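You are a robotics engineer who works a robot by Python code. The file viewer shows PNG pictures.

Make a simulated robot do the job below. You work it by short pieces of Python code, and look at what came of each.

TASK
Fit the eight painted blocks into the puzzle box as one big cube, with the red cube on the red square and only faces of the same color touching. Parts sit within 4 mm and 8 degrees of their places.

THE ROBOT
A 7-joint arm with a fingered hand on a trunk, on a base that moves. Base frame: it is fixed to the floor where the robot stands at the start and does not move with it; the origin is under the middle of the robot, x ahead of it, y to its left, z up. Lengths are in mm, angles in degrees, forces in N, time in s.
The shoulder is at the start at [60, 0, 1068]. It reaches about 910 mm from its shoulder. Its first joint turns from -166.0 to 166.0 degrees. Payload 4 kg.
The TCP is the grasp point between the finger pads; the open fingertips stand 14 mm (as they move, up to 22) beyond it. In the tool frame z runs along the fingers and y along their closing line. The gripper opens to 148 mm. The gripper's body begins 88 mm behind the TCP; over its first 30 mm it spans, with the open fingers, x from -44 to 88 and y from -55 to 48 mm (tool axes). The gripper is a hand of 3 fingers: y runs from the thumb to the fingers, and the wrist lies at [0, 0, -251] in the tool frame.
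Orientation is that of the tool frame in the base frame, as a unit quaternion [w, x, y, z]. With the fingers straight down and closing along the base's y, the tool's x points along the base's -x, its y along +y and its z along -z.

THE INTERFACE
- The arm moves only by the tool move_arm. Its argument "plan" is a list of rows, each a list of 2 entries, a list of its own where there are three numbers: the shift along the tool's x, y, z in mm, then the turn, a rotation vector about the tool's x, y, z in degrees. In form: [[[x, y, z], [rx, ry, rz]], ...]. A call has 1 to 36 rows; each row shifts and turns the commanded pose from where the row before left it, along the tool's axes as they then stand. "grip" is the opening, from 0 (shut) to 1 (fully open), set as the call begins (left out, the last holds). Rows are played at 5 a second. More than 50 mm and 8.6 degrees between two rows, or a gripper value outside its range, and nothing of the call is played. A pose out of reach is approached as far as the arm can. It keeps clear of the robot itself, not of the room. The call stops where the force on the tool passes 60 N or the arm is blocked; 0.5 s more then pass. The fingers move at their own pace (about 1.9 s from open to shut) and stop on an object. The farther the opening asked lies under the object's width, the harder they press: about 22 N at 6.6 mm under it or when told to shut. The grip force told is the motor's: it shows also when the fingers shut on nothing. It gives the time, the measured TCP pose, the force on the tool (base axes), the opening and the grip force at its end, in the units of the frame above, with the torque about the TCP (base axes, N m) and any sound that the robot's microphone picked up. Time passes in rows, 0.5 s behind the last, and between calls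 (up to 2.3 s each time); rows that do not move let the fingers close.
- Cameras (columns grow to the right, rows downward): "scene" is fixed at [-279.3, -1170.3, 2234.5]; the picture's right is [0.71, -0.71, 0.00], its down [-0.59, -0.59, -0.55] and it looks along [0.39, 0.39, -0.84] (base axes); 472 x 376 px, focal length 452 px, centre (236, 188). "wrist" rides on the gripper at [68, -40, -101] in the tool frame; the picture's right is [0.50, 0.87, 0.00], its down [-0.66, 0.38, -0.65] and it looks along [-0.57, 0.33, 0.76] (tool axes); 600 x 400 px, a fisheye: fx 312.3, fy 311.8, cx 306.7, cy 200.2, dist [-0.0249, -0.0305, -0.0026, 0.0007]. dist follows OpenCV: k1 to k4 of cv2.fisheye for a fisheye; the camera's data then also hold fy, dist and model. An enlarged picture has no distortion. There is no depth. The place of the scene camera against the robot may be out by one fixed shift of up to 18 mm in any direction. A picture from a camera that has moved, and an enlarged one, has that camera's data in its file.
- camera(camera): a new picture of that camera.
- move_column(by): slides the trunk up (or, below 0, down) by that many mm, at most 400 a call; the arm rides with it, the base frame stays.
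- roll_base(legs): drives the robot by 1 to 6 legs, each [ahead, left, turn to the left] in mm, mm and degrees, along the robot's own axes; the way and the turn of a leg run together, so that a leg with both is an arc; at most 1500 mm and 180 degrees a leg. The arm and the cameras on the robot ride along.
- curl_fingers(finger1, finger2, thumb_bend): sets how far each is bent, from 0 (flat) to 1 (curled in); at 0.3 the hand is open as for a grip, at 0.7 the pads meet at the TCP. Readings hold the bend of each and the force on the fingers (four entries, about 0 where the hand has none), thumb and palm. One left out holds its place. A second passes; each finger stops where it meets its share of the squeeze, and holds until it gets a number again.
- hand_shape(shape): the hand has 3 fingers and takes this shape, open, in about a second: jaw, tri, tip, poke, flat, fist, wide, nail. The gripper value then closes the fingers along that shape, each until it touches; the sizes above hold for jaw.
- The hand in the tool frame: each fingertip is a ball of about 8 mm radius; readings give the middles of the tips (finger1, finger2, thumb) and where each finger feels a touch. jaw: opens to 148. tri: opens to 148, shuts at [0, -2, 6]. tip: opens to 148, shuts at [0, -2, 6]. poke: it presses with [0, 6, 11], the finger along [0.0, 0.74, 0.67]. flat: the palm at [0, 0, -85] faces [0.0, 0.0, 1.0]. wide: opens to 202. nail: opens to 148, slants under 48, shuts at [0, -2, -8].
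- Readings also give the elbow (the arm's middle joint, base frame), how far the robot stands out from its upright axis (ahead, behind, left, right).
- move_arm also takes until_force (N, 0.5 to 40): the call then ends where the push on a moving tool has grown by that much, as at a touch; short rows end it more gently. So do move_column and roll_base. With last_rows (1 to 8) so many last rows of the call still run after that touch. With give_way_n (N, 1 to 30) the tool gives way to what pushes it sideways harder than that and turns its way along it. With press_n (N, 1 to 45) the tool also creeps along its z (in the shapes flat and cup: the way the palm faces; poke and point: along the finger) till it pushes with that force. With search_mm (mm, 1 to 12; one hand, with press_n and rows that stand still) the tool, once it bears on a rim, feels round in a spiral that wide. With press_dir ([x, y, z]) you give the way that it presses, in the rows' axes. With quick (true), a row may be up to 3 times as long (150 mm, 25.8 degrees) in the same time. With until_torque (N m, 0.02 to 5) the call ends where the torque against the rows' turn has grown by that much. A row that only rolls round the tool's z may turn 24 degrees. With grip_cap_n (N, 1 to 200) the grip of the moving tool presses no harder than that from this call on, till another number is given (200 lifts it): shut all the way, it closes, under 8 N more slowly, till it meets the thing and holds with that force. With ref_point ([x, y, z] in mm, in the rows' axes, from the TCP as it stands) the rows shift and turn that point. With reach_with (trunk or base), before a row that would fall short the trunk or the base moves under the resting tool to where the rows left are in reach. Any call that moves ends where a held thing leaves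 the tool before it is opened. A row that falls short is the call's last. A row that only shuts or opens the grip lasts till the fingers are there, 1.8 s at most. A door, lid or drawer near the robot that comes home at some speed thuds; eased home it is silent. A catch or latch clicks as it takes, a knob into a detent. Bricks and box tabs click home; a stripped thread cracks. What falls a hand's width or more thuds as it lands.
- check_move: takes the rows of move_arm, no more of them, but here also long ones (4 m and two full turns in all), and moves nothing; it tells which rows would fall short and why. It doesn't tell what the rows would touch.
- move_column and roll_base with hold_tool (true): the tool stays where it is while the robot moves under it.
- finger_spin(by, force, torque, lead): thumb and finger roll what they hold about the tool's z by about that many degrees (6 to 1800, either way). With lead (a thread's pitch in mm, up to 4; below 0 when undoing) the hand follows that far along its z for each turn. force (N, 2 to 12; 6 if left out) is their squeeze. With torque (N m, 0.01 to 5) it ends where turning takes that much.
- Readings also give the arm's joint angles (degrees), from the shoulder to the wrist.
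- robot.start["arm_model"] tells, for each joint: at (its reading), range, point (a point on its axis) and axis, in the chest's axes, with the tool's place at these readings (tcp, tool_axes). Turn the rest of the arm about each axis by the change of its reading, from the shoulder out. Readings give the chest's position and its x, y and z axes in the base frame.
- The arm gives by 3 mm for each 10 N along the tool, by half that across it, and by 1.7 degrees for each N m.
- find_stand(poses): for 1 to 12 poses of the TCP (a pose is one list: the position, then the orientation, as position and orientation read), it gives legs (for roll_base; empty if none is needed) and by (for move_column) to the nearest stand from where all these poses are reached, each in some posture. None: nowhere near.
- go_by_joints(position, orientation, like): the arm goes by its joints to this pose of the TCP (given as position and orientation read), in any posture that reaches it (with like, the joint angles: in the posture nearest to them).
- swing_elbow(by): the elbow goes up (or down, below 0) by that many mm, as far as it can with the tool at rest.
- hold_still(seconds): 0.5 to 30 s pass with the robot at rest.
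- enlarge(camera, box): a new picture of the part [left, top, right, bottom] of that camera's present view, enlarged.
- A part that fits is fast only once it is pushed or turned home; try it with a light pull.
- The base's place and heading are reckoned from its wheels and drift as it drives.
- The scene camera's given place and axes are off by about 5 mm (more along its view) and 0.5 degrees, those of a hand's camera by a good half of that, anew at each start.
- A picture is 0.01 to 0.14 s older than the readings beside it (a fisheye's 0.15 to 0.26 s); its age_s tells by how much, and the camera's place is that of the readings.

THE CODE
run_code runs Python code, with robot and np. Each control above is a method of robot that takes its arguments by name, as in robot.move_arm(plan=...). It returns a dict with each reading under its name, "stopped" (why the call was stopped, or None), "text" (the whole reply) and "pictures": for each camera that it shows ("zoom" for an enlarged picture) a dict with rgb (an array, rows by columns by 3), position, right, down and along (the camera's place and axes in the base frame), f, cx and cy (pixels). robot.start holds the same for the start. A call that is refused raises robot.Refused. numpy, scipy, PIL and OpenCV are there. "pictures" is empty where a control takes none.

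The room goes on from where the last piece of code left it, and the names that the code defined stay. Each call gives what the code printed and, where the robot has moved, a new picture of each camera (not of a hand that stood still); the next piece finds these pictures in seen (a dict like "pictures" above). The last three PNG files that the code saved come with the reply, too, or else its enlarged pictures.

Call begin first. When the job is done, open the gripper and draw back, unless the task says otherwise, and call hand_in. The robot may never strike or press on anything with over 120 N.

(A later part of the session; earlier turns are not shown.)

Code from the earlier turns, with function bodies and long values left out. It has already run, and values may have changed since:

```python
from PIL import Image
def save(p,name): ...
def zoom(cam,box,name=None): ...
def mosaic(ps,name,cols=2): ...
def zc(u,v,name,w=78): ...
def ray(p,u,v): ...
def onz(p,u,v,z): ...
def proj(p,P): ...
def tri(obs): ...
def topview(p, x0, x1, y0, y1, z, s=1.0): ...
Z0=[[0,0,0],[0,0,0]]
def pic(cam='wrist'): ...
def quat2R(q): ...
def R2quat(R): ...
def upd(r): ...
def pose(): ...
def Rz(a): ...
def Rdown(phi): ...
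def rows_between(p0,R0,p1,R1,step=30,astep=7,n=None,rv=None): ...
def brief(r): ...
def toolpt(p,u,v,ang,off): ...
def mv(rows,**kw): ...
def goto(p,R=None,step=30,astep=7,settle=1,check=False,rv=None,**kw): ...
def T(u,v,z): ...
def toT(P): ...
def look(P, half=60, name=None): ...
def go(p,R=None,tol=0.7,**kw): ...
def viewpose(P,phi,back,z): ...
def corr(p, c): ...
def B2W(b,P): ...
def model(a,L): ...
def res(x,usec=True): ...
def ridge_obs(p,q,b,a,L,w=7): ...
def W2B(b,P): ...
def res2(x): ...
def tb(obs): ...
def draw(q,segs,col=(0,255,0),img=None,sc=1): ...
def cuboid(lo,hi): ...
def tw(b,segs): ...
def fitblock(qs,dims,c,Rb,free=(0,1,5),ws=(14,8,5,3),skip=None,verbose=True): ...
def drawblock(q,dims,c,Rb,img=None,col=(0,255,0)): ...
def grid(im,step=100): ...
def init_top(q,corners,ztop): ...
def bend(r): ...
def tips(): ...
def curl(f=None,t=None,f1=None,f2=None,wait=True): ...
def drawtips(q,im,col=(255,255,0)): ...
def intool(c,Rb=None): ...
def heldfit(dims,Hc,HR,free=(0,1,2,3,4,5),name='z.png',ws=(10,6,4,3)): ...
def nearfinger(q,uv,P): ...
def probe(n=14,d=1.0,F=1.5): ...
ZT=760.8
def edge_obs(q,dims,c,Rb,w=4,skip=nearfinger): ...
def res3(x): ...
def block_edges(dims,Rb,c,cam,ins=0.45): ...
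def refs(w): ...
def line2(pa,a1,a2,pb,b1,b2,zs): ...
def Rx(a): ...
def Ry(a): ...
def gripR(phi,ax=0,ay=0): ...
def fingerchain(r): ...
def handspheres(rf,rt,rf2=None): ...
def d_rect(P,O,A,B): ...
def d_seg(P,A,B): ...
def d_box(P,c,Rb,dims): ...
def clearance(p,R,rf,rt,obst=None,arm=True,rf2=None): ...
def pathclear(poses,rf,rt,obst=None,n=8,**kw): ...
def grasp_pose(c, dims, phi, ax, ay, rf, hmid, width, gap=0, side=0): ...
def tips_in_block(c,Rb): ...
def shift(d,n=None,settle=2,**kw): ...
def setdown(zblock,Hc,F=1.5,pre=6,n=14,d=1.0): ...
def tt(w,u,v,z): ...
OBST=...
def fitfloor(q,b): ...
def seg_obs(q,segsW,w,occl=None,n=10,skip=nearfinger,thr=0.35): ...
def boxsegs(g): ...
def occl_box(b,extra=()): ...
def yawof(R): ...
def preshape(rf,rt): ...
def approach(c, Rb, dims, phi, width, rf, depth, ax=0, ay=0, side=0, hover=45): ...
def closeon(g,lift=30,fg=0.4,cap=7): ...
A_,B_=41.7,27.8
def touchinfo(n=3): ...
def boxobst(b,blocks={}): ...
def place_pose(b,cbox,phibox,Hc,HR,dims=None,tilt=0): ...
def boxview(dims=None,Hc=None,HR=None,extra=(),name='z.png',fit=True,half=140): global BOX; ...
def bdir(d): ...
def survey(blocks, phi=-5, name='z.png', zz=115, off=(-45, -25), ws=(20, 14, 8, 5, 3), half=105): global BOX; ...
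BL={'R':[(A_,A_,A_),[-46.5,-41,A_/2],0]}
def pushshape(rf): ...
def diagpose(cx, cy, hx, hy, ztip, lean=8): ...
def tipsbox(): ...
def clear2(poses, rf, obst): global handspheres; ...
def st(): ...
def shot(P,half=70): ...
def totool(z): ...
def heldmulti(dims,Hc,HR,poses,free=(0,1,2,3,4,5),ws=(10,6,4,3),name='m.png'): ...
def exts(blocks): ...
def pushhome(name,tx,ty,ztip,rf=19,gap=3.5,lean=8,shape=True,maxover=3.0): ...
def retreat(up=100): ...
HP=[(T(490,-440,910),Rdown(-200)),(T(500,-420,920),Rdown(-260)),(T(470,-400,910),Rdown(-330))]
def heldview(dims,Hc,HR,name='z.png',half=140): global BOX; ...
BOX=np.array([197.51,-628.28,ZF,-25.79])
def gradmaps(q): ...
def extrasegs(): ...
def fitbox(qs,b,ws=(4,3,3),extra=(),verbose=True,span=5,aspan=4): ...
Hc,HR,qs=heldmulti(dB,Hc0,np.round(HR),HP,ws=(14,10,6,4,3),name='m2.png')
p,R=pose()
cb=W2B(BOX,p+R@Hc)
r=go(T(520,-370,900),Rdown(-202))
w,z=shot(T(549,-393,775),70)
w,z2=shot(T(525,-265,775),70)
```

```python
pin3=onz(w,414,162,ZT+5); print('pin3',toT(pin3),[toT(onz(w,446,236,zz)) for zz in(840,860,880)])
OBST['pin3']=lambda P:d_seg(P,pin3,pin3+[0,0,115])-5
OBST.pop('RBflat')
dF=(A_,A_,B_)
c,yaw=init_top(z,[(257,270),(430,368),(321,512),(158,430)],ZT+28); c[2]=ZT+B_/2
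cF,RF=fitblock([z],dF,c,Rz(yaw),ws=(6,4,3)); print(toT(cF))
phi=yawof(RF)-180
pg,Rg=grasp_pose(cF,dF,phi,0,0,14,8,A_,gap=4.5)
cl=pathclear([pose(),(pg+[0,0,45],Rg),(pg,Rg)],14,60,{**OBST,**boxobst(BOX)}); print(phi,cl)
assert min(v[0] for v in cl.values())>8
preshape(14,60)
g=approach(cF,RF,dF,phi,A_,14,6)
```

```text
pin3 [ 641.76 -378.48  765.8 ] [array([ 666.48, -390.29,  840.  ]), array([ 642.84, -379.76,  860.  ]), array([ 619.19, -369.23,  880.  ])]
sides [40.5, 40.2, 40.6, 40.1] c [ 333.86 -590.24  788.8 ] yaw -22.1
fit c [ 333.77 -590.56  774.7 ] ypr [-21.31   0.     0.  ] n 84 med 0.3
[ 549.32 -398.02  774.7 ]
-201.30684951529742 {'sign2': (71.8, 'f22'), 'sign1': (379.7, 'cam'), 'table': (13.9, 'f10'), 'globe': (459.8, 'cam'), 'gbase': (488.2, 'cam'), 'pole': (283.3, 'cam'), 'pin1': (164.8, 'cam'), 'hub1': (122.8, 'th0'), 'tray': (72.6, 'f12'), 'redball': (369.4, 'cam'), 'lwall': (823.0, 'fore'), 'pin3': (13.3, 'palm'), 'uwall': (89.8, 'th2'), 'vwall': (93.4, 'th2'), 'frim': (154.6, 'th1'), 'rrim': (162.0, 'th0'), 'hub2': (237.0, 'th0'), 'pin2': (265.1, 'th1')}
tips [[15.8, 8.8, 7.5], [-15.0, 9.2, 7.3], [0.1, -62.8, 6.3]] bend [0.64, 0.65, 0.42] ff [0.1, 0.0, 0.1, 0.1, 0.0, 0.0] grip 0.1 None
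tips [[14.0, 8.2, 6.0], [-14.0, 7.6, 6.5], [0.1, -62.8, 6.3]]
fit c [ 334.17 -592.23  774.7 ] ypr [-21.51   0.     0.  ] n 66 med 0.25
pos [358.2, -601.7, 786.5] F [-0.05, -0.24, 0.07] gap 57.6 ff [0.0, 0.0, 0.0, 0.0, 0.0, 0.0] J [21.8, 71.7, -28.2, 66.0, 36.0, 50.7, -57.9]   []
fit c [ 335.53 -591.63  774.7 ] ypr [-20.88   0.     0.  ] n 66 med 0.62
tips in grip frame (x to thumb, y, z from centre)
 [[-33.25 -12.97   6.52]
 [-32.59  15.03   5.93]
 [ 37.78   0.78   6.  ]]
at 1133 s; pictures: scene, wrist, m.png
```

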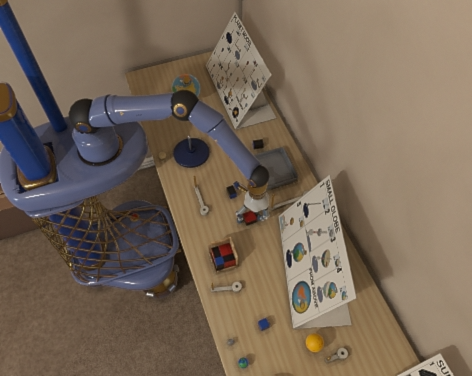

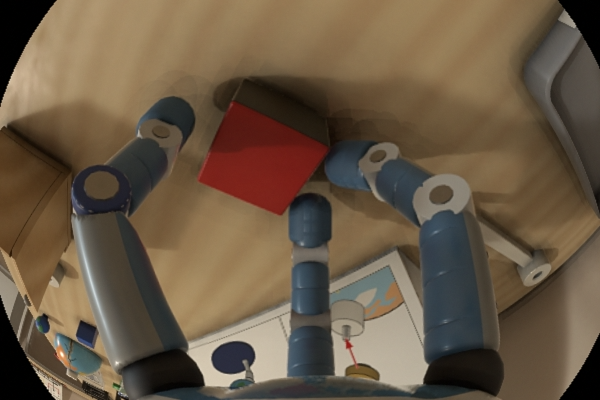

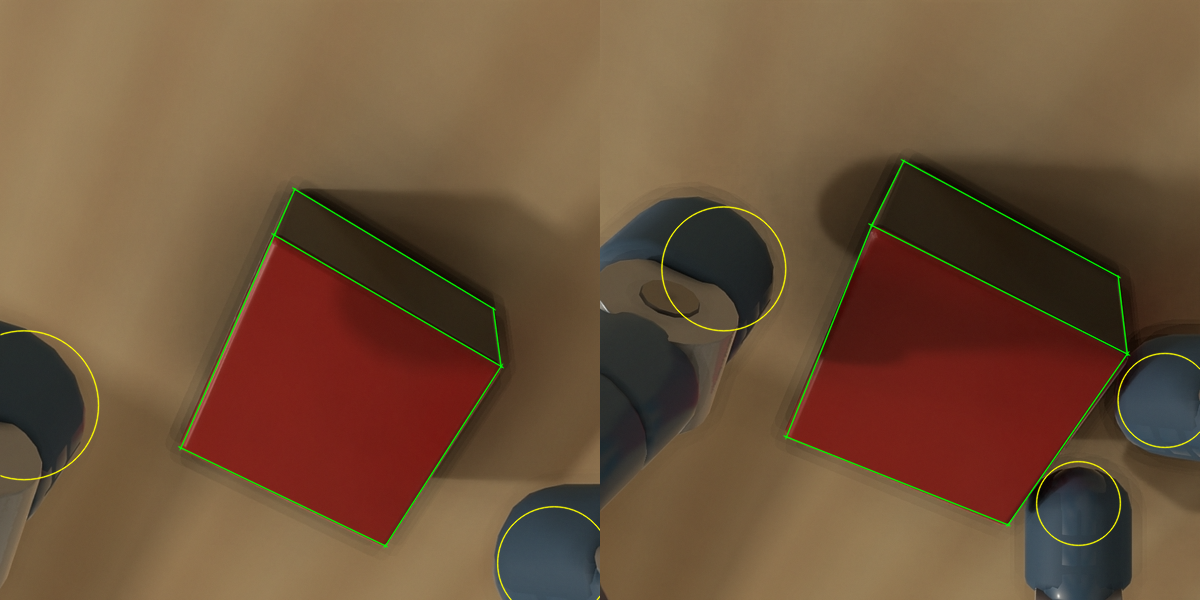

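```python
Hc,HR=closeon(g,cap=7,fg=0.6)
ts=touchinfo()
p,R=pose(); r=goto(p+T(-30,0,100),R,step=12)
Hc0=np.array([Hc[0],(ts[:2,1].mean()+ts[2,1])/2,Hc[2]])
Hc,HR,qs=heldmulti(dF,Hc0,np.round(HR),HP,ws=(14,10,6,4,3),name='m2.png'); print(Hc0)
tgt=[-44,-31,A_+B_/2]
pp,Rp=place_pose(BOX,tgt,0,Hc,HR,dF,0)
ob=boxobst(BOX,exts(BL))
print(pathclear([(pp+[0,0,80],Rp),(pp,Rp)],15,47,ob,arm=False),'\n', pathclear([(pp+[0,0,80],Rp),(pp,Rp)],19,51,ob,arm=False))
r=go(pp+[0,0,100],Rp,step=20); r=go(pp+[0,0,35],Rp,step=10); brief(r)
cb=heldview(dF,Hc,HR)
```

```text
adjust [ 3.47 -0.91  1.79]
tips [[12.5, 8.3, 7.2], [-13.3, 7.8, 6.4], [0.1, -43.9, 5.8]] bend [0.65, 0.65, 0.51] ff [3.8, 3.7, 0.0, 0.0, 7.6, 0.0] grip 7.4 [[12.9, 3.1, 5.9], [-13.0, 2.5, 5.9], [-0.3, -38.8, 6.6]]
fit c [ 339.12 -594.1   774.7 ] ypr [-20.63   0.     0.  ] n 78 med 0.52
held [  0.98 -18.12  13.69] touch [[13.1, 3.1, 5.4], [-12.8, 3.0, 5.7], [0.1, -39.2, 7.0]]
pos [355.4, -598.4, 819.2] F [-0.23, 0.57, -0.2] gap 40.2 ff [3.7, 3.7, 0.0, 0.0, 7.4, 0.0] J [21.1, 67.4, -28.8, 68.9, 34.8, 52.0, -58.1]   [('touch', [[13.3, 2.8, 6.4], [-13.0, 2.6, 6.1], [0.1, -38.9, 7.4]])]
touch mean [[12.933333333333332, 3.0, 5.733333333333334], [-12.700000000000001, 2.8000000000000003, 5.966666666666666], [0.4333333333333333, -39.2, 7.066666666666666]]
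held [  1.04 -18.58  13.41] rot vs square [ 2.02 -0.82 -0.19]
[  0.98 -18.15  13.69]
{'uwall': (3.5, 'th0'), 'vwall': (2.3, 'f20'), 'frim': (47.7, 'f20'), 'rrim': (54.9, 'f10'), 'table': (62.0, 'th0'), 'hub2': (96.4, 'f10'), 'pin2': (73.4, 'f11'), 'R': (12.3, 'th0'), 'P1': (14.1, 'f20'), 'P2': (14.9, 'th0'), 'Q1': (14.4, 'f10')} 
 {'uwall': (-0.0, 'th0'), 'vwall': (-0.0, 'f20'), 'frim': (47.7, 'f20'), 'rrim': (53.5, 'f10'), 'table': (61.8, 'th0'), 'hub2': (93.7, 'f10'), 'pin2': (72.3, 'f11'), 'R': (12.1, 'th0'), 'P1': (14.3, 'f20'), 'P2': (14.7, 'th0'), 'Q1': (14.8, 'f10')}
pos [130.5, -627.3, 873.8] F [0.48, -0.35, -0.77] gap 40.2 ff [3.8, 3.7, 0.0, 0.1, 7.5, 0.0] J [22.3, 71.5, -63.2, 84.3, 64.6, 65.8, 85.6]   [('touch', [[13.5, 3.6, 6.2], [-13.1, 3.0, 5.8], [-0.4, -39.1, 6.5]])]
coarse [60.37  0.62  0.   -0.  ]
box fit [ 200.34 -627.76  768.8   -25.29] 43 0.42
held block in box frame [-44.25 -29.84  90.67] yaw 0.0
tilt of block [0.02 0.22 0.02]
at 1159 s; pictures: scene, wrist, m.png, m2.png, z.png
```

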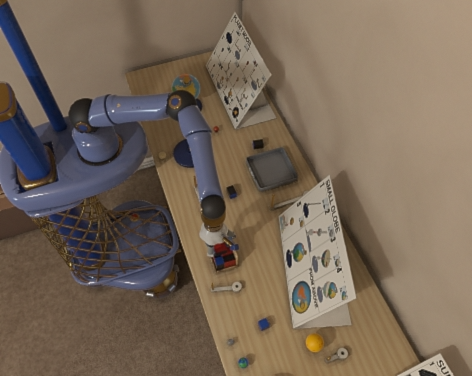

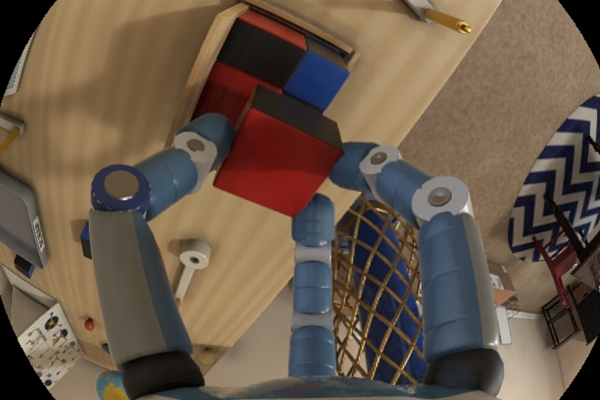

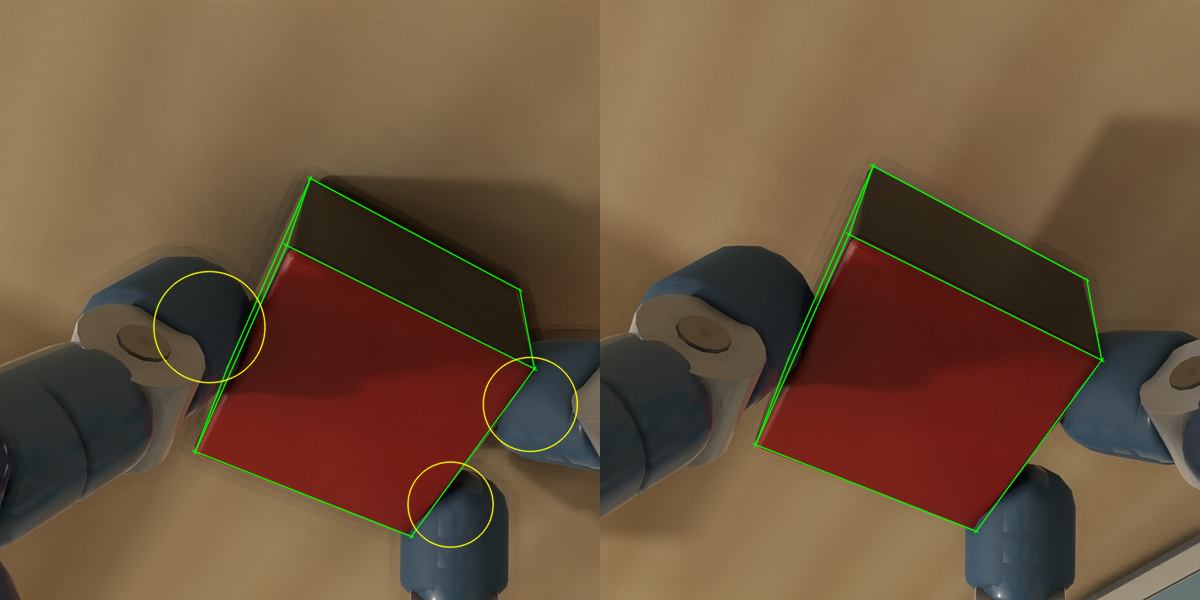

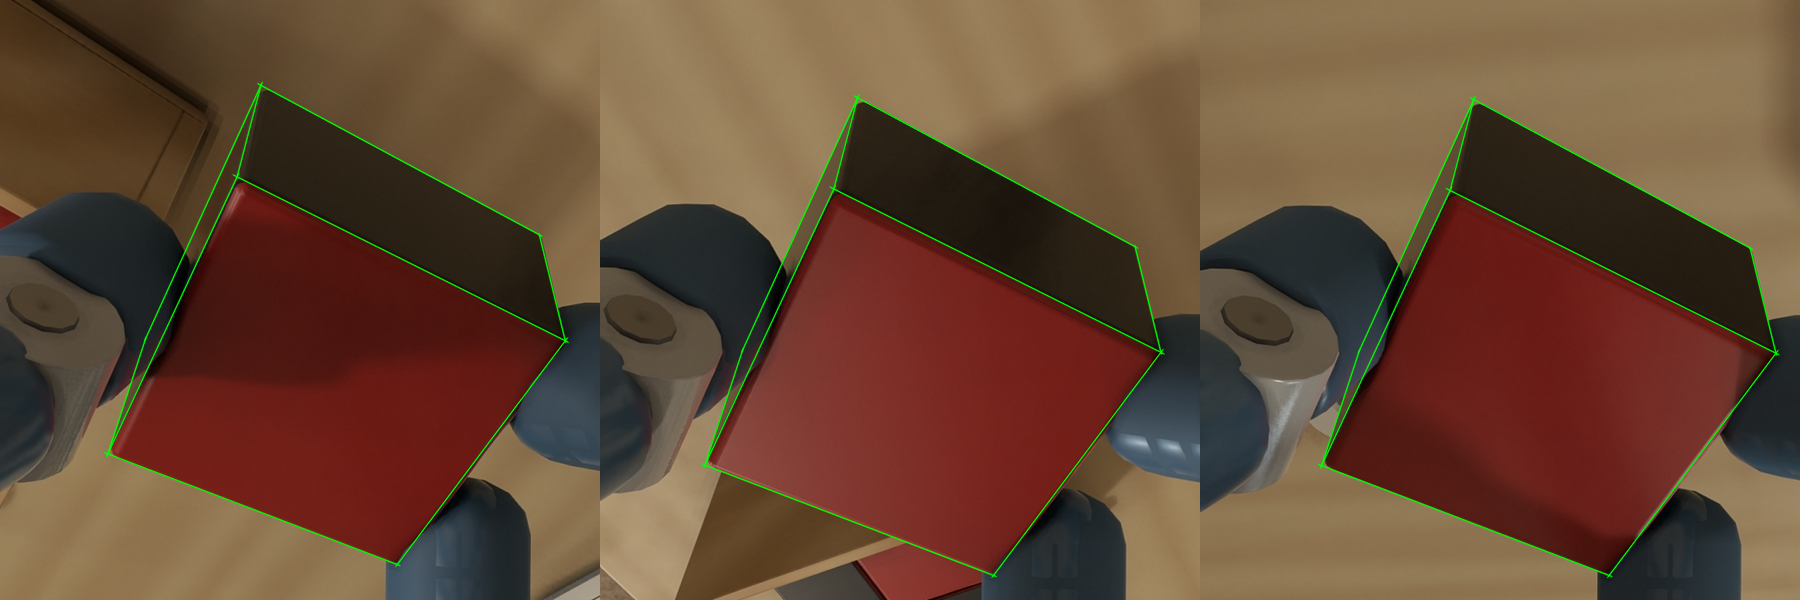

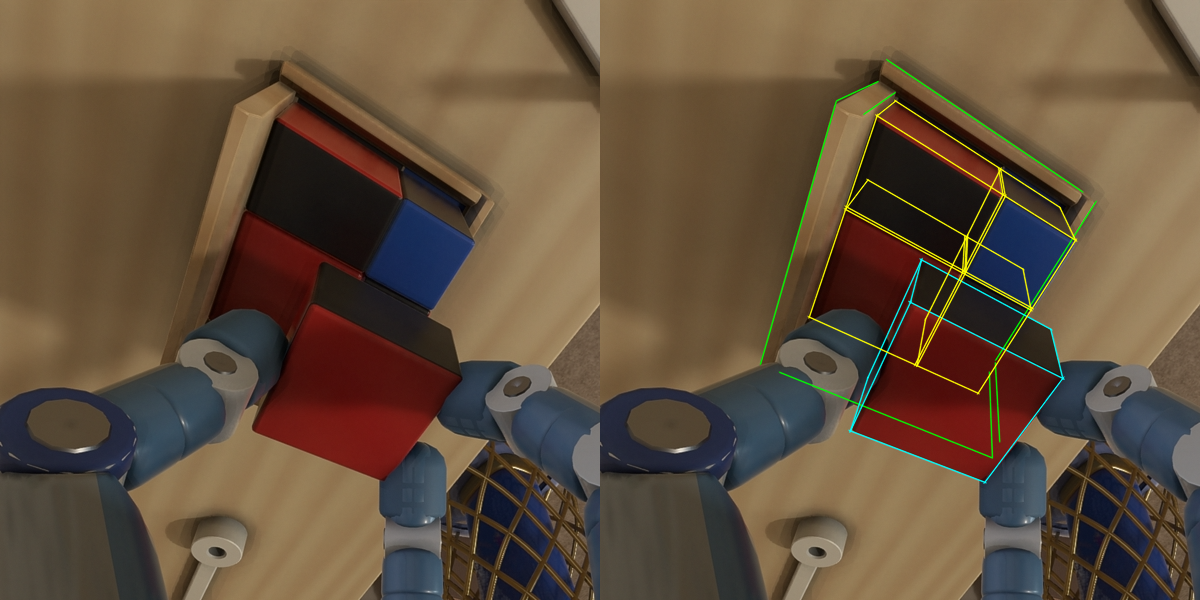

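```python
r=shift(bdir([-47-cb[0],-34.5-cb[1],0]),n=2)
r=shift([0,0,A_+B_/2+6-cb[2]],n=12,settle=2,until_force=2)
r=shift([0,0,-10],n=10,settle=0,until_force=1.8); r=upd(robot.hold_still(seconds=0.5)); brief(r)
p,R=pose(); cb=W2B(BOX,p+R@Hc); print(cb)
assert cb[2]<A_+B_/2+2.5
r=curl(f=19,t=50.5)
r=shift([0,0,20],n=6,until_force=3); brief(r)
r=shift([0,0,50],n=6)
r=mv([Z0]*8,grip=1.0)
BL['F']=[dF,[-47,-34.5,A_+B_/2],0]
def nominal(keep=()):
    N={'R':(-19.7,-19.7),'P1':(-54.4,-19.7),'P2':(-19.7,-54.4),'Q1':(-54.4,-54.4),'F':(-19.7,-19.7),'L1':(-54.4,-19.7),'L2':(-19.7,-54.4),'C':(-54.4,-54.4)}
    for k,v in BL.items():
        if k not in keep: v[1:]=[np.array([N[k][0],N[k][1],v[1][2]]),0]
z=survey(BL,phi=-45,off=(-55,-50),zz=130,ws=(10,6,4,3)); nominal(['F'])
```

```text
STOPPED: stopped in row 7: the force on the tool changed by as much as was asked; the commanded pose now lies on the row's line, as far along as the tool got
pos [127.0, -630.3, 839.6] F [0.01, 0.24, 0.79] gap 40.2 ff [4.0, 4.0, 0.0, 0.0, 7.8, 0.0] J [24.4, 74.5, -60.4, 82.7, 66.3, 63.0, 85.1]   [('touch', [[13.4, 3.1, 5.9], [-12.8, 3.3, 6.3], [-0.4, -39.1, 5.8]])]
[-47.19 -34.94  56.69]
tips [[15.9, 9.6, 6.2], [-16.3, 9.4, 5.7], [0.9, -51.8, 6.3]] bend [0.64, 0.64, 0.47] ff [0.1, 0.1, 0.0, 0.0, 0.1, 0.1] grip 0.0 None
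pos [127.5, -631.1, 859.7] F [0.26, -0.46, -0.04] gap 48.1 ff [0.0, 0.0, 0.0, 0.0, 0.1, 0.1] J [23.8, 72.5, -61.5, 83.2, 64.8, 64.3, 85.6]   []
coarse [26.99 -1.25  0.   -0.  ]
box fit [ 198.99 -627.99  768.8   -25.55] 79 0.42
R centre [-18.87 -20.69  20.85] yaw 4.1 x [-39.7   2. ] y [-41.5   0.2]
P1 centre [-50.62   2.83  20.85] yaw -9.9 x [-64.5 -36.7] y [-18.   23.7]
P2 centre [-19.46 -53.9   20.85] yaw 0.0 x [-40.3   1.4] y [-67.8 -40. ]
Q1 centre [-55.76 -54.69  20.85] yaw 0.5 x [-69.7 -41.9] y [-68.6 -40.8]
F centre [-46.22 -35.89  55.6 ] yaw -0.6 x [-67.1 -25.4] y [-56.7 -15. ]
at 1177 s; pictures: scene, wrist, z.png
```

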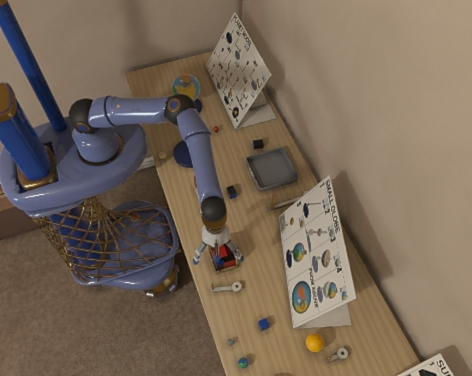

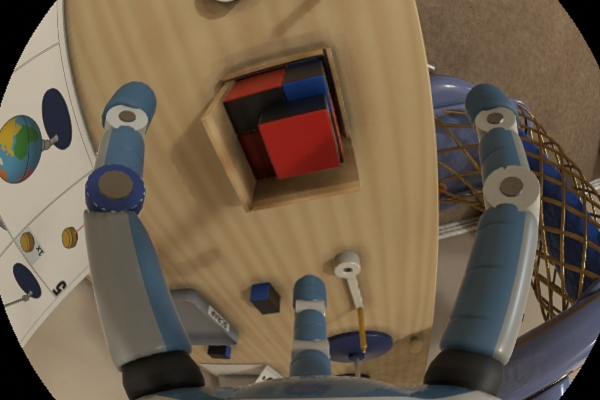

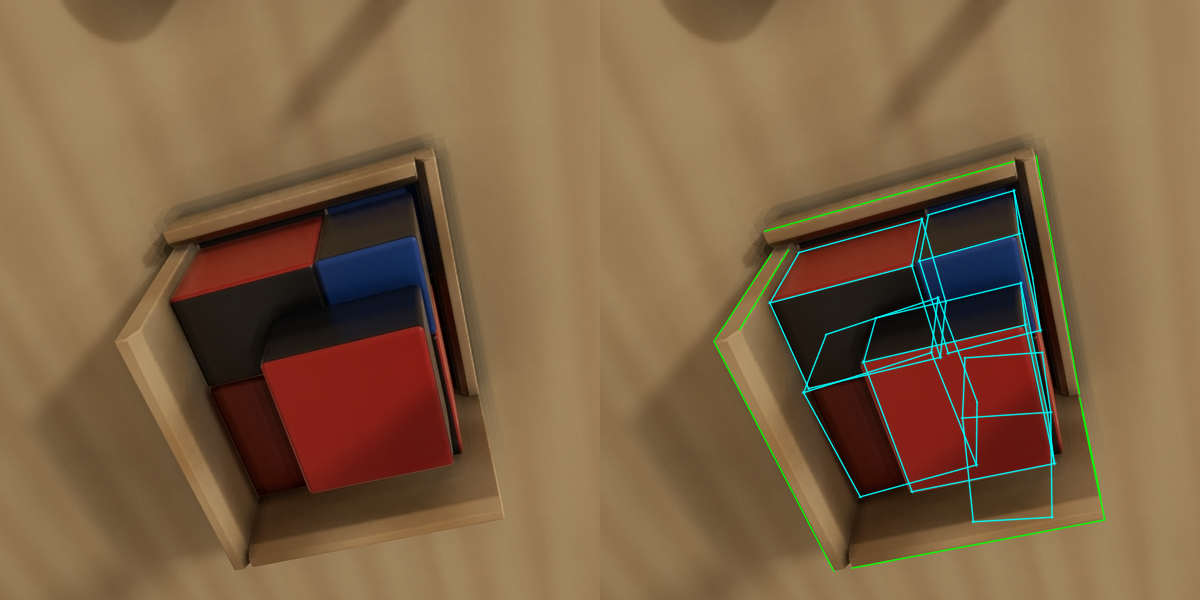

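```python
pushhome('F',-19.7,-19.7,54,rf=24,maxover=0.8,gap=4)
retreat(80); r=mv([Z0]*12,grip=1.0)
z=survey(BL,phi=-45,off=(-55,-50),zz=130,ws=(6,4,3)); nominal()
```

```text
tips [[20.1, 12.5, 5.6], [-20.9, 12.8, 6.6], [-0.3, 28.3, -38.6]] bend [0.61, 0.61, 1.0] ff [0.0, 0.1, 0.0, 0.0, 0.0, 0.0] grip 0.1 None
[[ 20.1  12.5   5.6]
 [-20.9  12.8   6.6]
 [ -0.3  28.3 -38.6]] [0.0, 0.1, 0.1, 0.0, 0.0, 0.0]
{'uwall': (9.4, 'f10'), 'vwall': (10.0, 'f20'), 'frim': (38.1, 'f20'), 'rrim': (38.1, 'f10'), 'table': (54.1, 'f10'), 'hub2': (72.7, 'f10'), 'pin2': (62.2, 'f11'), 'R': (7.0, 'f20'), 'P1': (4.4, 'f20'), 'P2': (4.4, 'f10'), 'Q1': (4.4, 'f10')}
tips [[-51.8, -68.7, 55.1], [-80.9, -39.8, 54.1]] Fbox [0.09 0.03 0.19] ff [0.1, 0.0, 0.1, 0.0, 0.0, 0.1] touch []
tips [[-21.0, -51.6, 55.5], [-50.1, -22.8, 54.5]] Fbox [-0.19 -0.    0.02] ff [0.0, 0.1, 0.0, 0.0, 0.0, 0.1] touch []
tips [[-18.3, -48.6, 56.3], [-48.4, -18.7, 54.8]] Fbox [-0.02  0.01 -0.16] ff [0.0, 0.0, 0.1, 0.0, 0.0, 0.1] touch []
steps 3.6 3.6
coarse [26.28  2.5   0.   -0.  ]
box fit [ 201.06 -627.97  768.8   -25.56] 80 0.46
R centre [-20.99 -21.    20.85] yaw 0.1 x [-41.8  -0.1] y [-41.9  -0.2]
P1 centre [-55.09 -20.4   20.85] yaw -2.8 x [-69.  -41.2] y [-41.3   0.4]
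P2 centre [-19.41 -54.5   20.85] yaw -0.2 x [-40.3   1.4] y [-68.4 -40.6]
Q1 centre [-56.2  -55.11  20.85] yaw 0.4 x [-70.1 -42.3] y [-69.  -41.2]
F centre [-19.38 -20.65  55.6 ] yaw -0.0 x [-40.2   1.5] y [-41.5   0.2]
at 1225 s; pictures: scene, wrist, z.png
```

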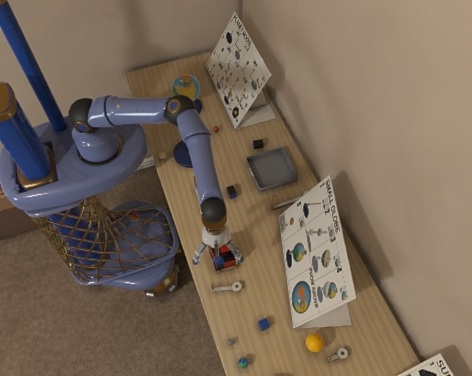

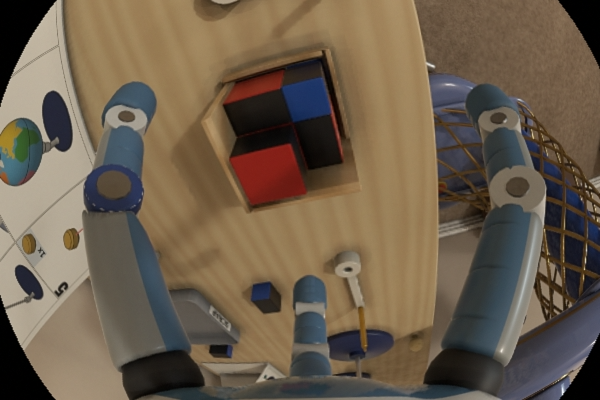

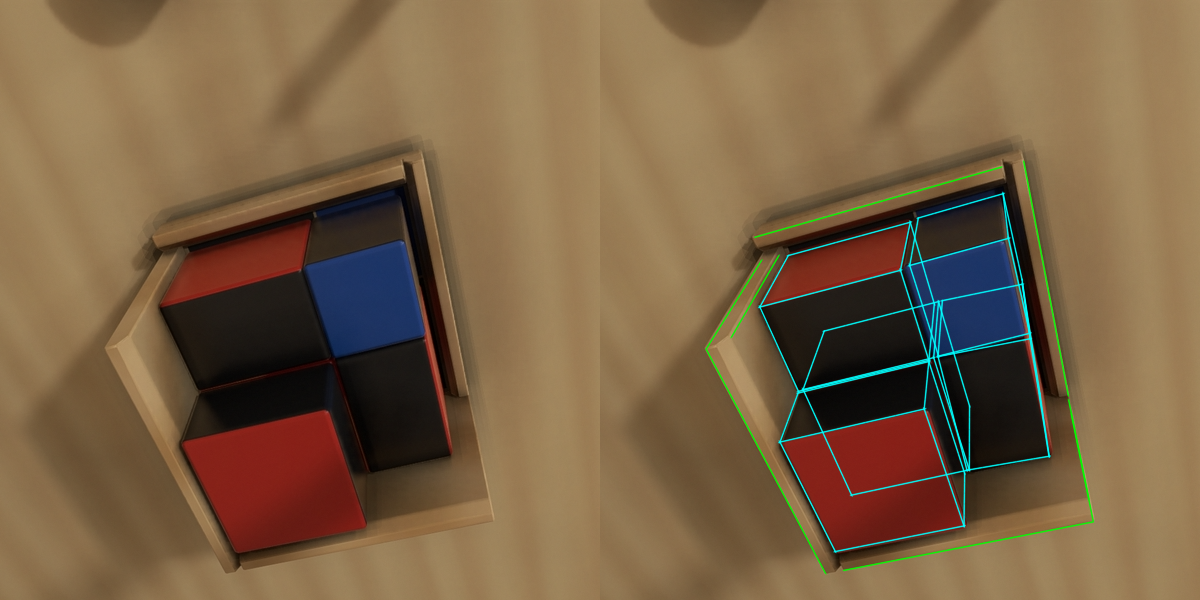

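```python
r=go(T(470,-420,950),Rdown(-320)); r=go(T(515,-265,920),Rdown(-230)); r=go(T(515,-265,900),Rdown(-150)); brief(r)
dL=(B_,A_,B_)
c0=T(525,-266,ZT+B_/2)
w,z=shot(c0,70); cL,RL=fitblock([z],dL,c0,Rz(-22),ws=(20,14,8,5,3),skip=nearfinger); print(toT(cL)); Image.fromarray(drawblock(z,dL,cL,RL)).save('z.png')
w,z2=shot(T(696,-79,775),50); save(z2,'b.png')
```

```text
pos [358.0, -455.0, 899.5] F [0.22, -0.18, -0.16] gap 146.5 ff [0.0, 0.0, 0.0, 0.0, 0.1, 0.0] J [13.3, 40.5, -18.4, 104.0, 19.1, 38.9, -96.5]   []
fit c [ 363.66 -460.98  774.7 ] ypr [-21.39   0.     0.  ] n 65 med 0.3
[ 522.55 -267.76  774.7 ]
at 1242 s; pictures: scene, wrist, z.png, b.png
```

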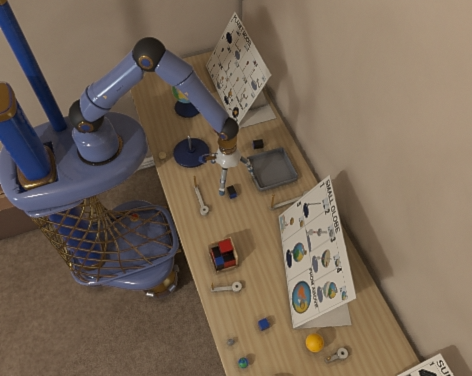

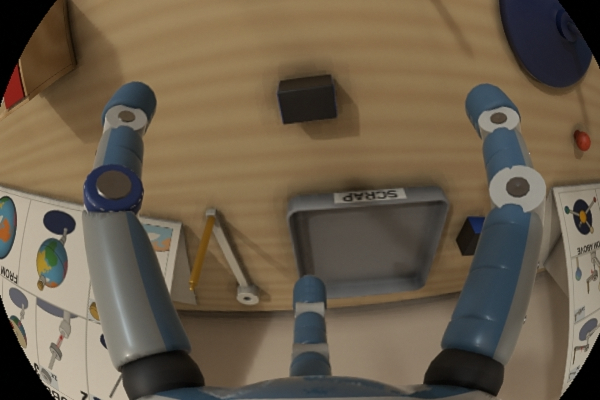

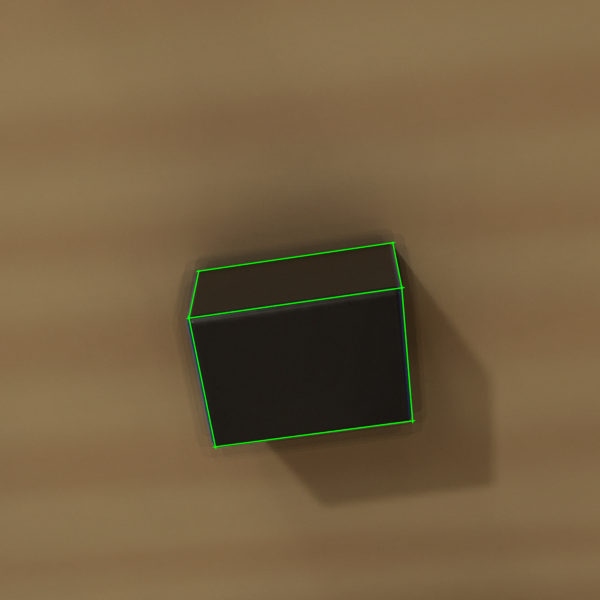

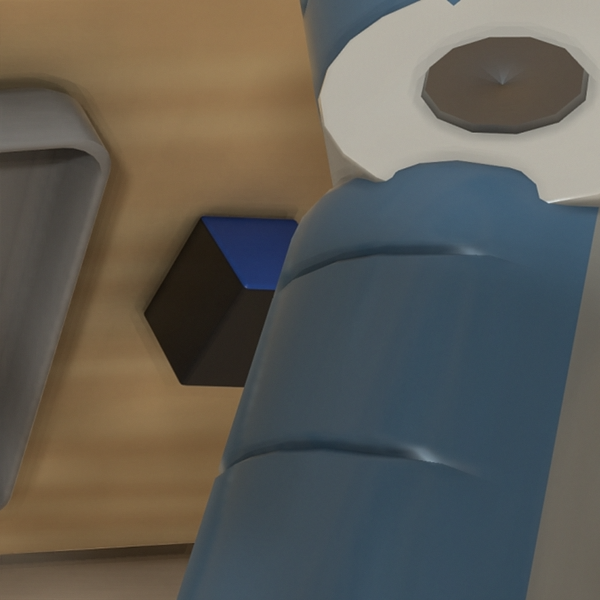

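```python
phi=yawof(RL)-90
pg,Rg=grasp_pose(cL,dL,phi,0,0,10.5,8,A_,gap=4.5)
cl=pathclear([pose(),(pg+[0,0,45],Rg),(pg,Rg)],11,61,{**OBST,**boxobst(BOX)}); print(phi,cl)
assert min(v[0] for v in cl.values())>8
preshape(11,61)
g=approach(cL,RL,dL,phi,A_,10.5,6)
```

```text
-111.39067058369416 {'sign2': (164.8, 'th0'), 'sign1': (264.8, 'f22'), 'table': (13.9, 'f10'), 'globe': (358.1, 'palm'), 'gbase': (372.3, 'palm'), 'pole': (178.2, 'palm'), 'pin1': (70.7, 'f12'), 'hub1': (77.5, 'f11'), 'tray': (62.8, 'f22'), 'redball': (255.5, 'f22'), 'lwall': (731.7, 'wrist'), 'pin3': (122.7, 'th2'), 'uwall': (165.4, 'th0'), 'vwall': (166.8, 'th0'), 'frim': (221.3, 'th0'), 'rrim': (254.7, 'th1'), 'hub2': (329.7, 'th0'), 'pin2': (330.4, 'th0')}
tips [[18.7, 9.6, 7.9], [-18.4, 10.9, 7.8], [-0.2, -63.0, 6.7]] bend [0.62, 0.62, 0.42] ff [0.1, 0.2, 0.0, 0.0, 0.0, 0.0] grip 0.1 None
tips [[10.3, 6.0, 6.1], [-10.2, 6.2, 5.5], [-0.2, -63.0, 6.7]]
fit c [ 364.81 -460.76  774.7 ] ypr [-21.67   0.     0.  ] n 59 med 0.68
pos [376.2, -435.1, 787.5] F [0.37, -0.16, 0.09] gap 54.6 ff [0.0, 0.0, 0.0, 0.1, 0.0, 0.0] J [19.4, 53.8, -5.9, 102.1, 11.6, 24.6, -125.4]   []
fit c [ 364.11 -459.98  774.7 ] ypr [-21.32   0.     0.  ] n 60 med 0.43
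tips in grip frame (x to thumb, y, z from centre)
 [[-33.79  -9.55   5.69]
 [-34.03  10.95   6.34]
 [ 35.19   1.08   5.29]]
at 1256 s; pictures: scene, wrist, m.png
```

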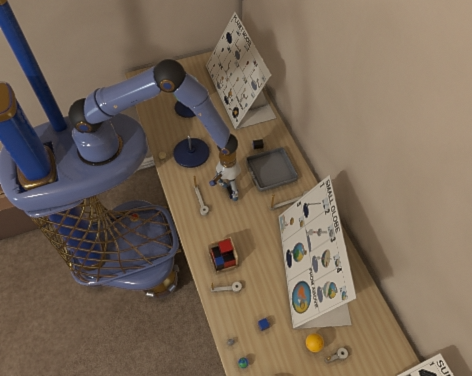

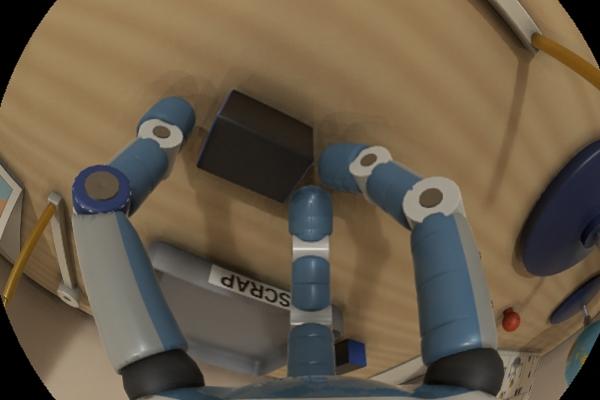

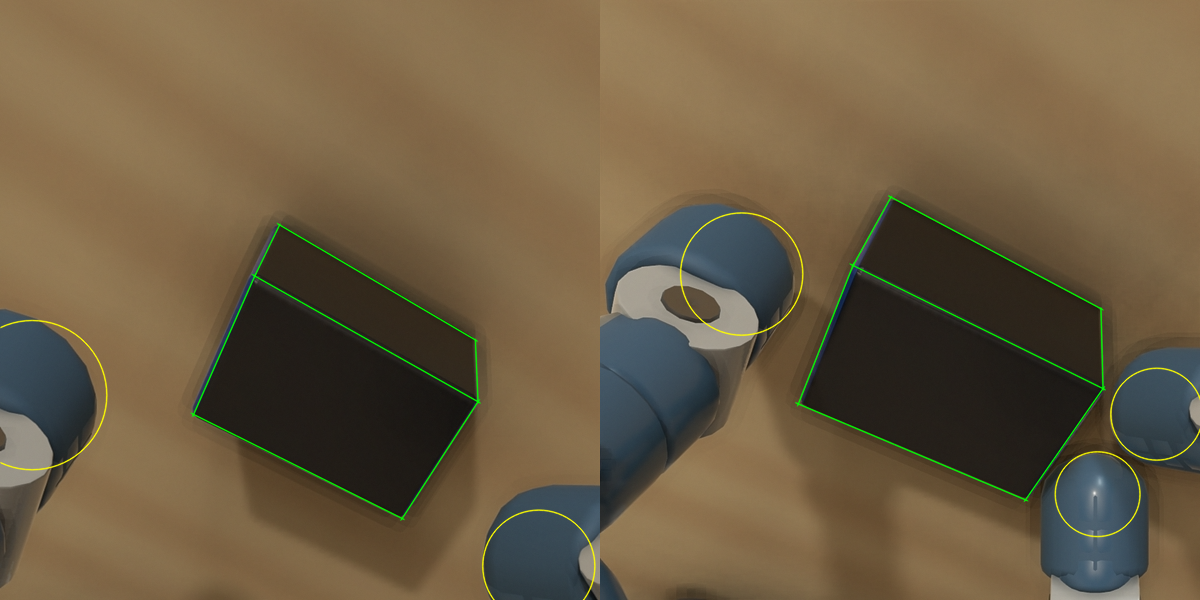

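```python
Hc,HR=closeon(g,cap=7,fg=0.6)
ts=touchinfo()
p,R=pose(); r=goto(p+T(0,-10,110),R,step=12)
Hc0=np.array([Hc[0],(ts[:2,1].mean()+ts[2,1])/2,Hc[2]])
Hc,HR,qs=heldmulti(dL,Hc0,np.round(HR),HP,ws=(14,10,6,4,3),name='m2.png'); print(Hc0)
tgt=[-56.2,-46.5,A_+B_/2]
pp,Rp=place_pose(BOX,tgt,90,Hc,HR,dL,0)
ob=boxobst(BOX,exts(BL))
print(pathclear([(pp+[0,0,80],Rp),(pp,Rp)],12,49,ob,arm=False),'\n', pathclear([(pp+[0,0,80],Rp),(pp,Rp)],15,53,ob,arm=False))
r=go(pp+[0,0,100],Rp,step=20); r=go(pp+[0,0,35],Rp,step=10); brief(r)
cb=heldview(dL,Hc,HR)
```

```text
adjust [ 4.46 -0.89  2.25]
tips [[10.2, 8.1, 6.1], [-10.0, 7.2, 5.7], [0.4, -45.7, 6.6]] bend [0.68, 0.67, 0.51] ff [4.0, 3.9, 0.1, 0.0, 7.9, 0.0] grip 7.8 [[10.2, 1.9, 5.6], [-9.4, 1.7, 6.1], [0.3, -39.4, 6.8]]
fit c [ 366.75 -457.84  774.7 ] ypr [-22.57   0.     0.  ] n 55 med 0.84
held [ -0.99 -19.05  15.25] touch [[9.7, 2.5, 5.7], [-10.6, 2.0, 6.6], [0.2, -39.9, 6.7]]
pos [373.5, -440.4, 818.9] F [0.13, 0.21, -0.06] gap 39.7 ff [3.9, 3.7, 0.0, 0.0, 7.8, 0.1] J [19.6, 49.6, -6.5, 102.7, 10.4, 28.6, -124.9]   [('touch', [[10.1, 2.5, 6.3], [-10.0, 2.3, 5.8], [0.8, -39.8, 7.3]])]
touch mean [[10.033333333333333, 2.0666666666666664, 5.8], [-9.966666666666667, 1.8666666666666665, 6.099999999999999], [-0.10000000000000002, -39.93333333333333, 6.933333333333334]]
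held [ -0.88 -19.75  14.71] rot vs square [0.39 2.41 0.26]
[ -0.99 -18.98  15.25]
{'uwall': (25.2, 'f11'), 'vwall': (6.4, 'th0'), 'frim': (49.2, 'f20'), 'rrim': (48.0, 'f10'), 'table': (64.0, 'f10'), 'hub2': (76.4, 'f20'), 'pin2': (54.7, 'f21'), 'R': (18.7, 'th0'), 'P1': (14.4, 'th0'), 'P2': (15.0, 'f10'), 'Q1': (14.6, 'f10'), 'F': (5.3, 'th0')} 
 {'uwall': (24.5, 'f11'), 'vwall': (3.0, 'th0'), 'frim': (49.1, 'f20'), 'rrim': (47.9, 'f10'), 'table': (63.9, 'f10'), 'hub2': (75.0, 'f20'), 'pin2': (53.7, 'f21'), 'R': (18.7, 'th0'), 'P1': (14.3, 'th0'), 'P2': (14.9, 'f10'), 'Q1': (14.8, 'f10'), 'F': (5.3, 'th0')}
pos [122.9, -664.3, 874.1] F [0.08, -0.14, -0.23] gap 39.3 ff [3.8, 3.8, 0.1, 0.1, 7.7, 0.0] J [34.8, 66.3, -46.6, 72.6, 46.7, 61.1, 6.2]   [('touch', [[10.4, 1.3, 5.3], [-9.3, 2.3, 5.4], [-0.3, -39.7, 6.9]])]
coarse [38.95 -2.5  -1.25 -0.  ]
box fit [ 198.94 -628.97  768.8   -25.48] 45 0.28
held block in box frame [-54.49 -46.62  90.17] yaw -0.2
tilt of block [-0.02 -0.13 -0.23]
at 1285 s; pictures: scene, wrist, m.png, m2.png, z.png
```

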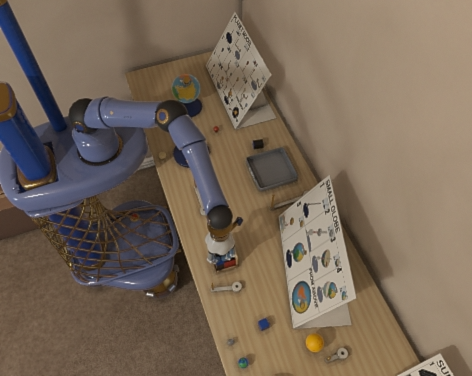

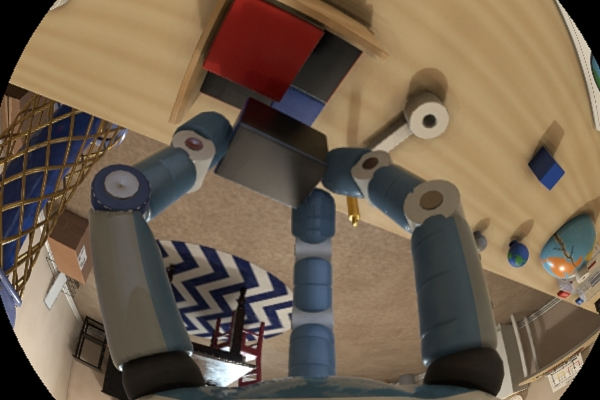

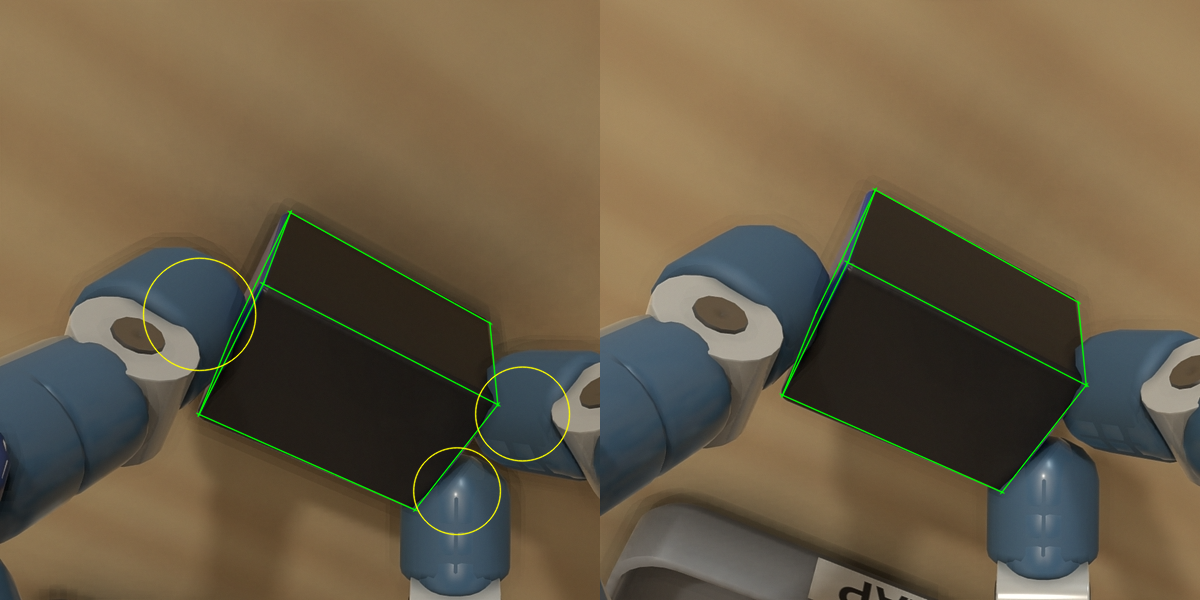

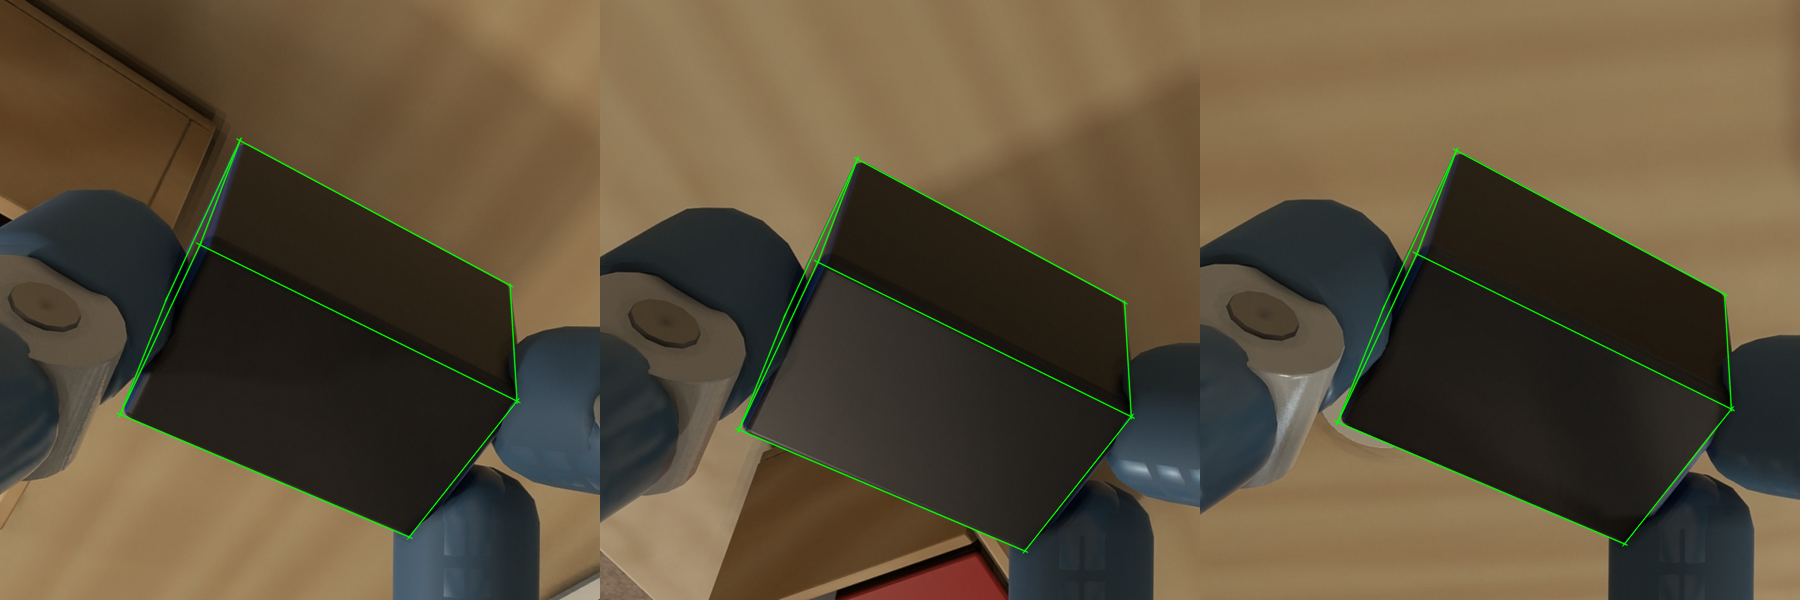

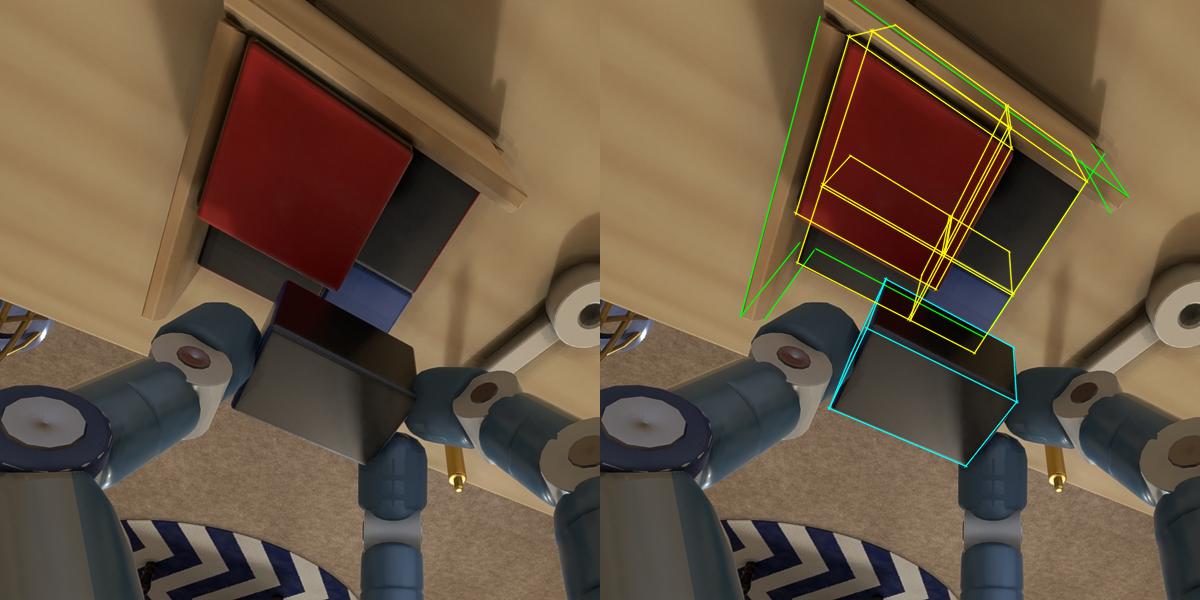

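```python
def lay(name,dims,tx,ty,cb,f,t):
    r=shift(bdir([tx-cb[0],ty-cb[1],0]),n=2)
    r=shift([0,0,A_+B_/2+6-cb[2]],n=15,settle=2,until_force=1.8)
    if not r['stopped']: r=shift([0,0,-10],n=10,settle=0,until_force=1.8)
    r=upd(robot.hold_still(seconds=0.5)); brief(r)
    p,R=pose(); cb=W2B(BOX,p+R@Hc); print(cb)
    assert cb[2]<A_+B_/2+2.5
    r=curl(f=f,t=t)
    r=shift([0,0,20],n=6,until_force=3); brief(r)
    r=shift([0,0,50],n=6)
    r=mv([Z0]*8,grip=1.0)
    BL[name]=[dims,[tx,ty,A_+B_/2],0]
lay('L1',(B_,A_,B_),-56.8,-46.5,cb,15,53)
z=survey(BL,phi=-45,off=(-55,-50),zz=130,ws=(10,6,4,3)); nominal(['L1'])
```

```text
STOPPED: stopped in row 9: the force on the tool changed by as much as was asked; the commanded pose now lies on the row's line, as far along as the tool got
pos [121.4, -664.2, 839.0] F [-0.22, 0.27, 1.34] gap 39.2 ff [4.3, 3.6, 0.0, 0.0, 7.9, 0.0] J [36.1, 69.5, -44.5, 71.9, 47.9, 58.0, 5.8]   [('touch', [[9.0, 1.9, 6.5], [-10.8, 0.6, 6.3], [-0.5, -39.6, 7.2]])]
[-56.25 -45.53  55.37]
tips [[13.0, 7.5, 6.7], [-13.0, 7.4, 6.2], [-0.2, -55.3, 5.1]] bend [0.66, 0.66, 0.45] ff [0.1, 0.0, 0.1, 0.0, 0.1, 0.0] grip 0.0 None
pos [121.7, -664.3, 858.5] F [0.15, 0.66, -0.27] gap 49.0 ff [0.0, 0.0, 0.1, 0.1, 0.1, 0.0] J [35.6, 67.4, -45.2, 72.5, 46.8, 59.4, 6.1]   []
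coarse [25.63  1.25  1.25 -0.  ]
box fit [ 200.19 -628.02  768.8   -25.56] 79 0.32
R centre [-20.82 -20.77  20.85] yaw 0.4 x [-41.7   0. ] y [-41.6   0.1]
P1 centre [-54.21 -19.65  20.85] yaw -0.1 x [-68.1 -40.3] y [-40.5   1.2]
P2 centre [-19.4  -53.86  20.85] yaw 0.0 x [-40.3   1.4] y [-67.8 -40. ]
Q1 centre [-53.83 -54.74  20.85] yaw -0.9 x [-67.7 -39.9] y [-68.6 -40.8]
F centre [-19.81 -20.25  55.6 ] yaw 0.3 x [-40.7   1. ] y [-41.1   0.6]
L1 centre [-55.59 -44.89  55.6 ] yaw -2.2 x [-69.5 -41.7] y [-65.7 -24. ]
at 1307 s; pictures: scene, wrist, z.png
```

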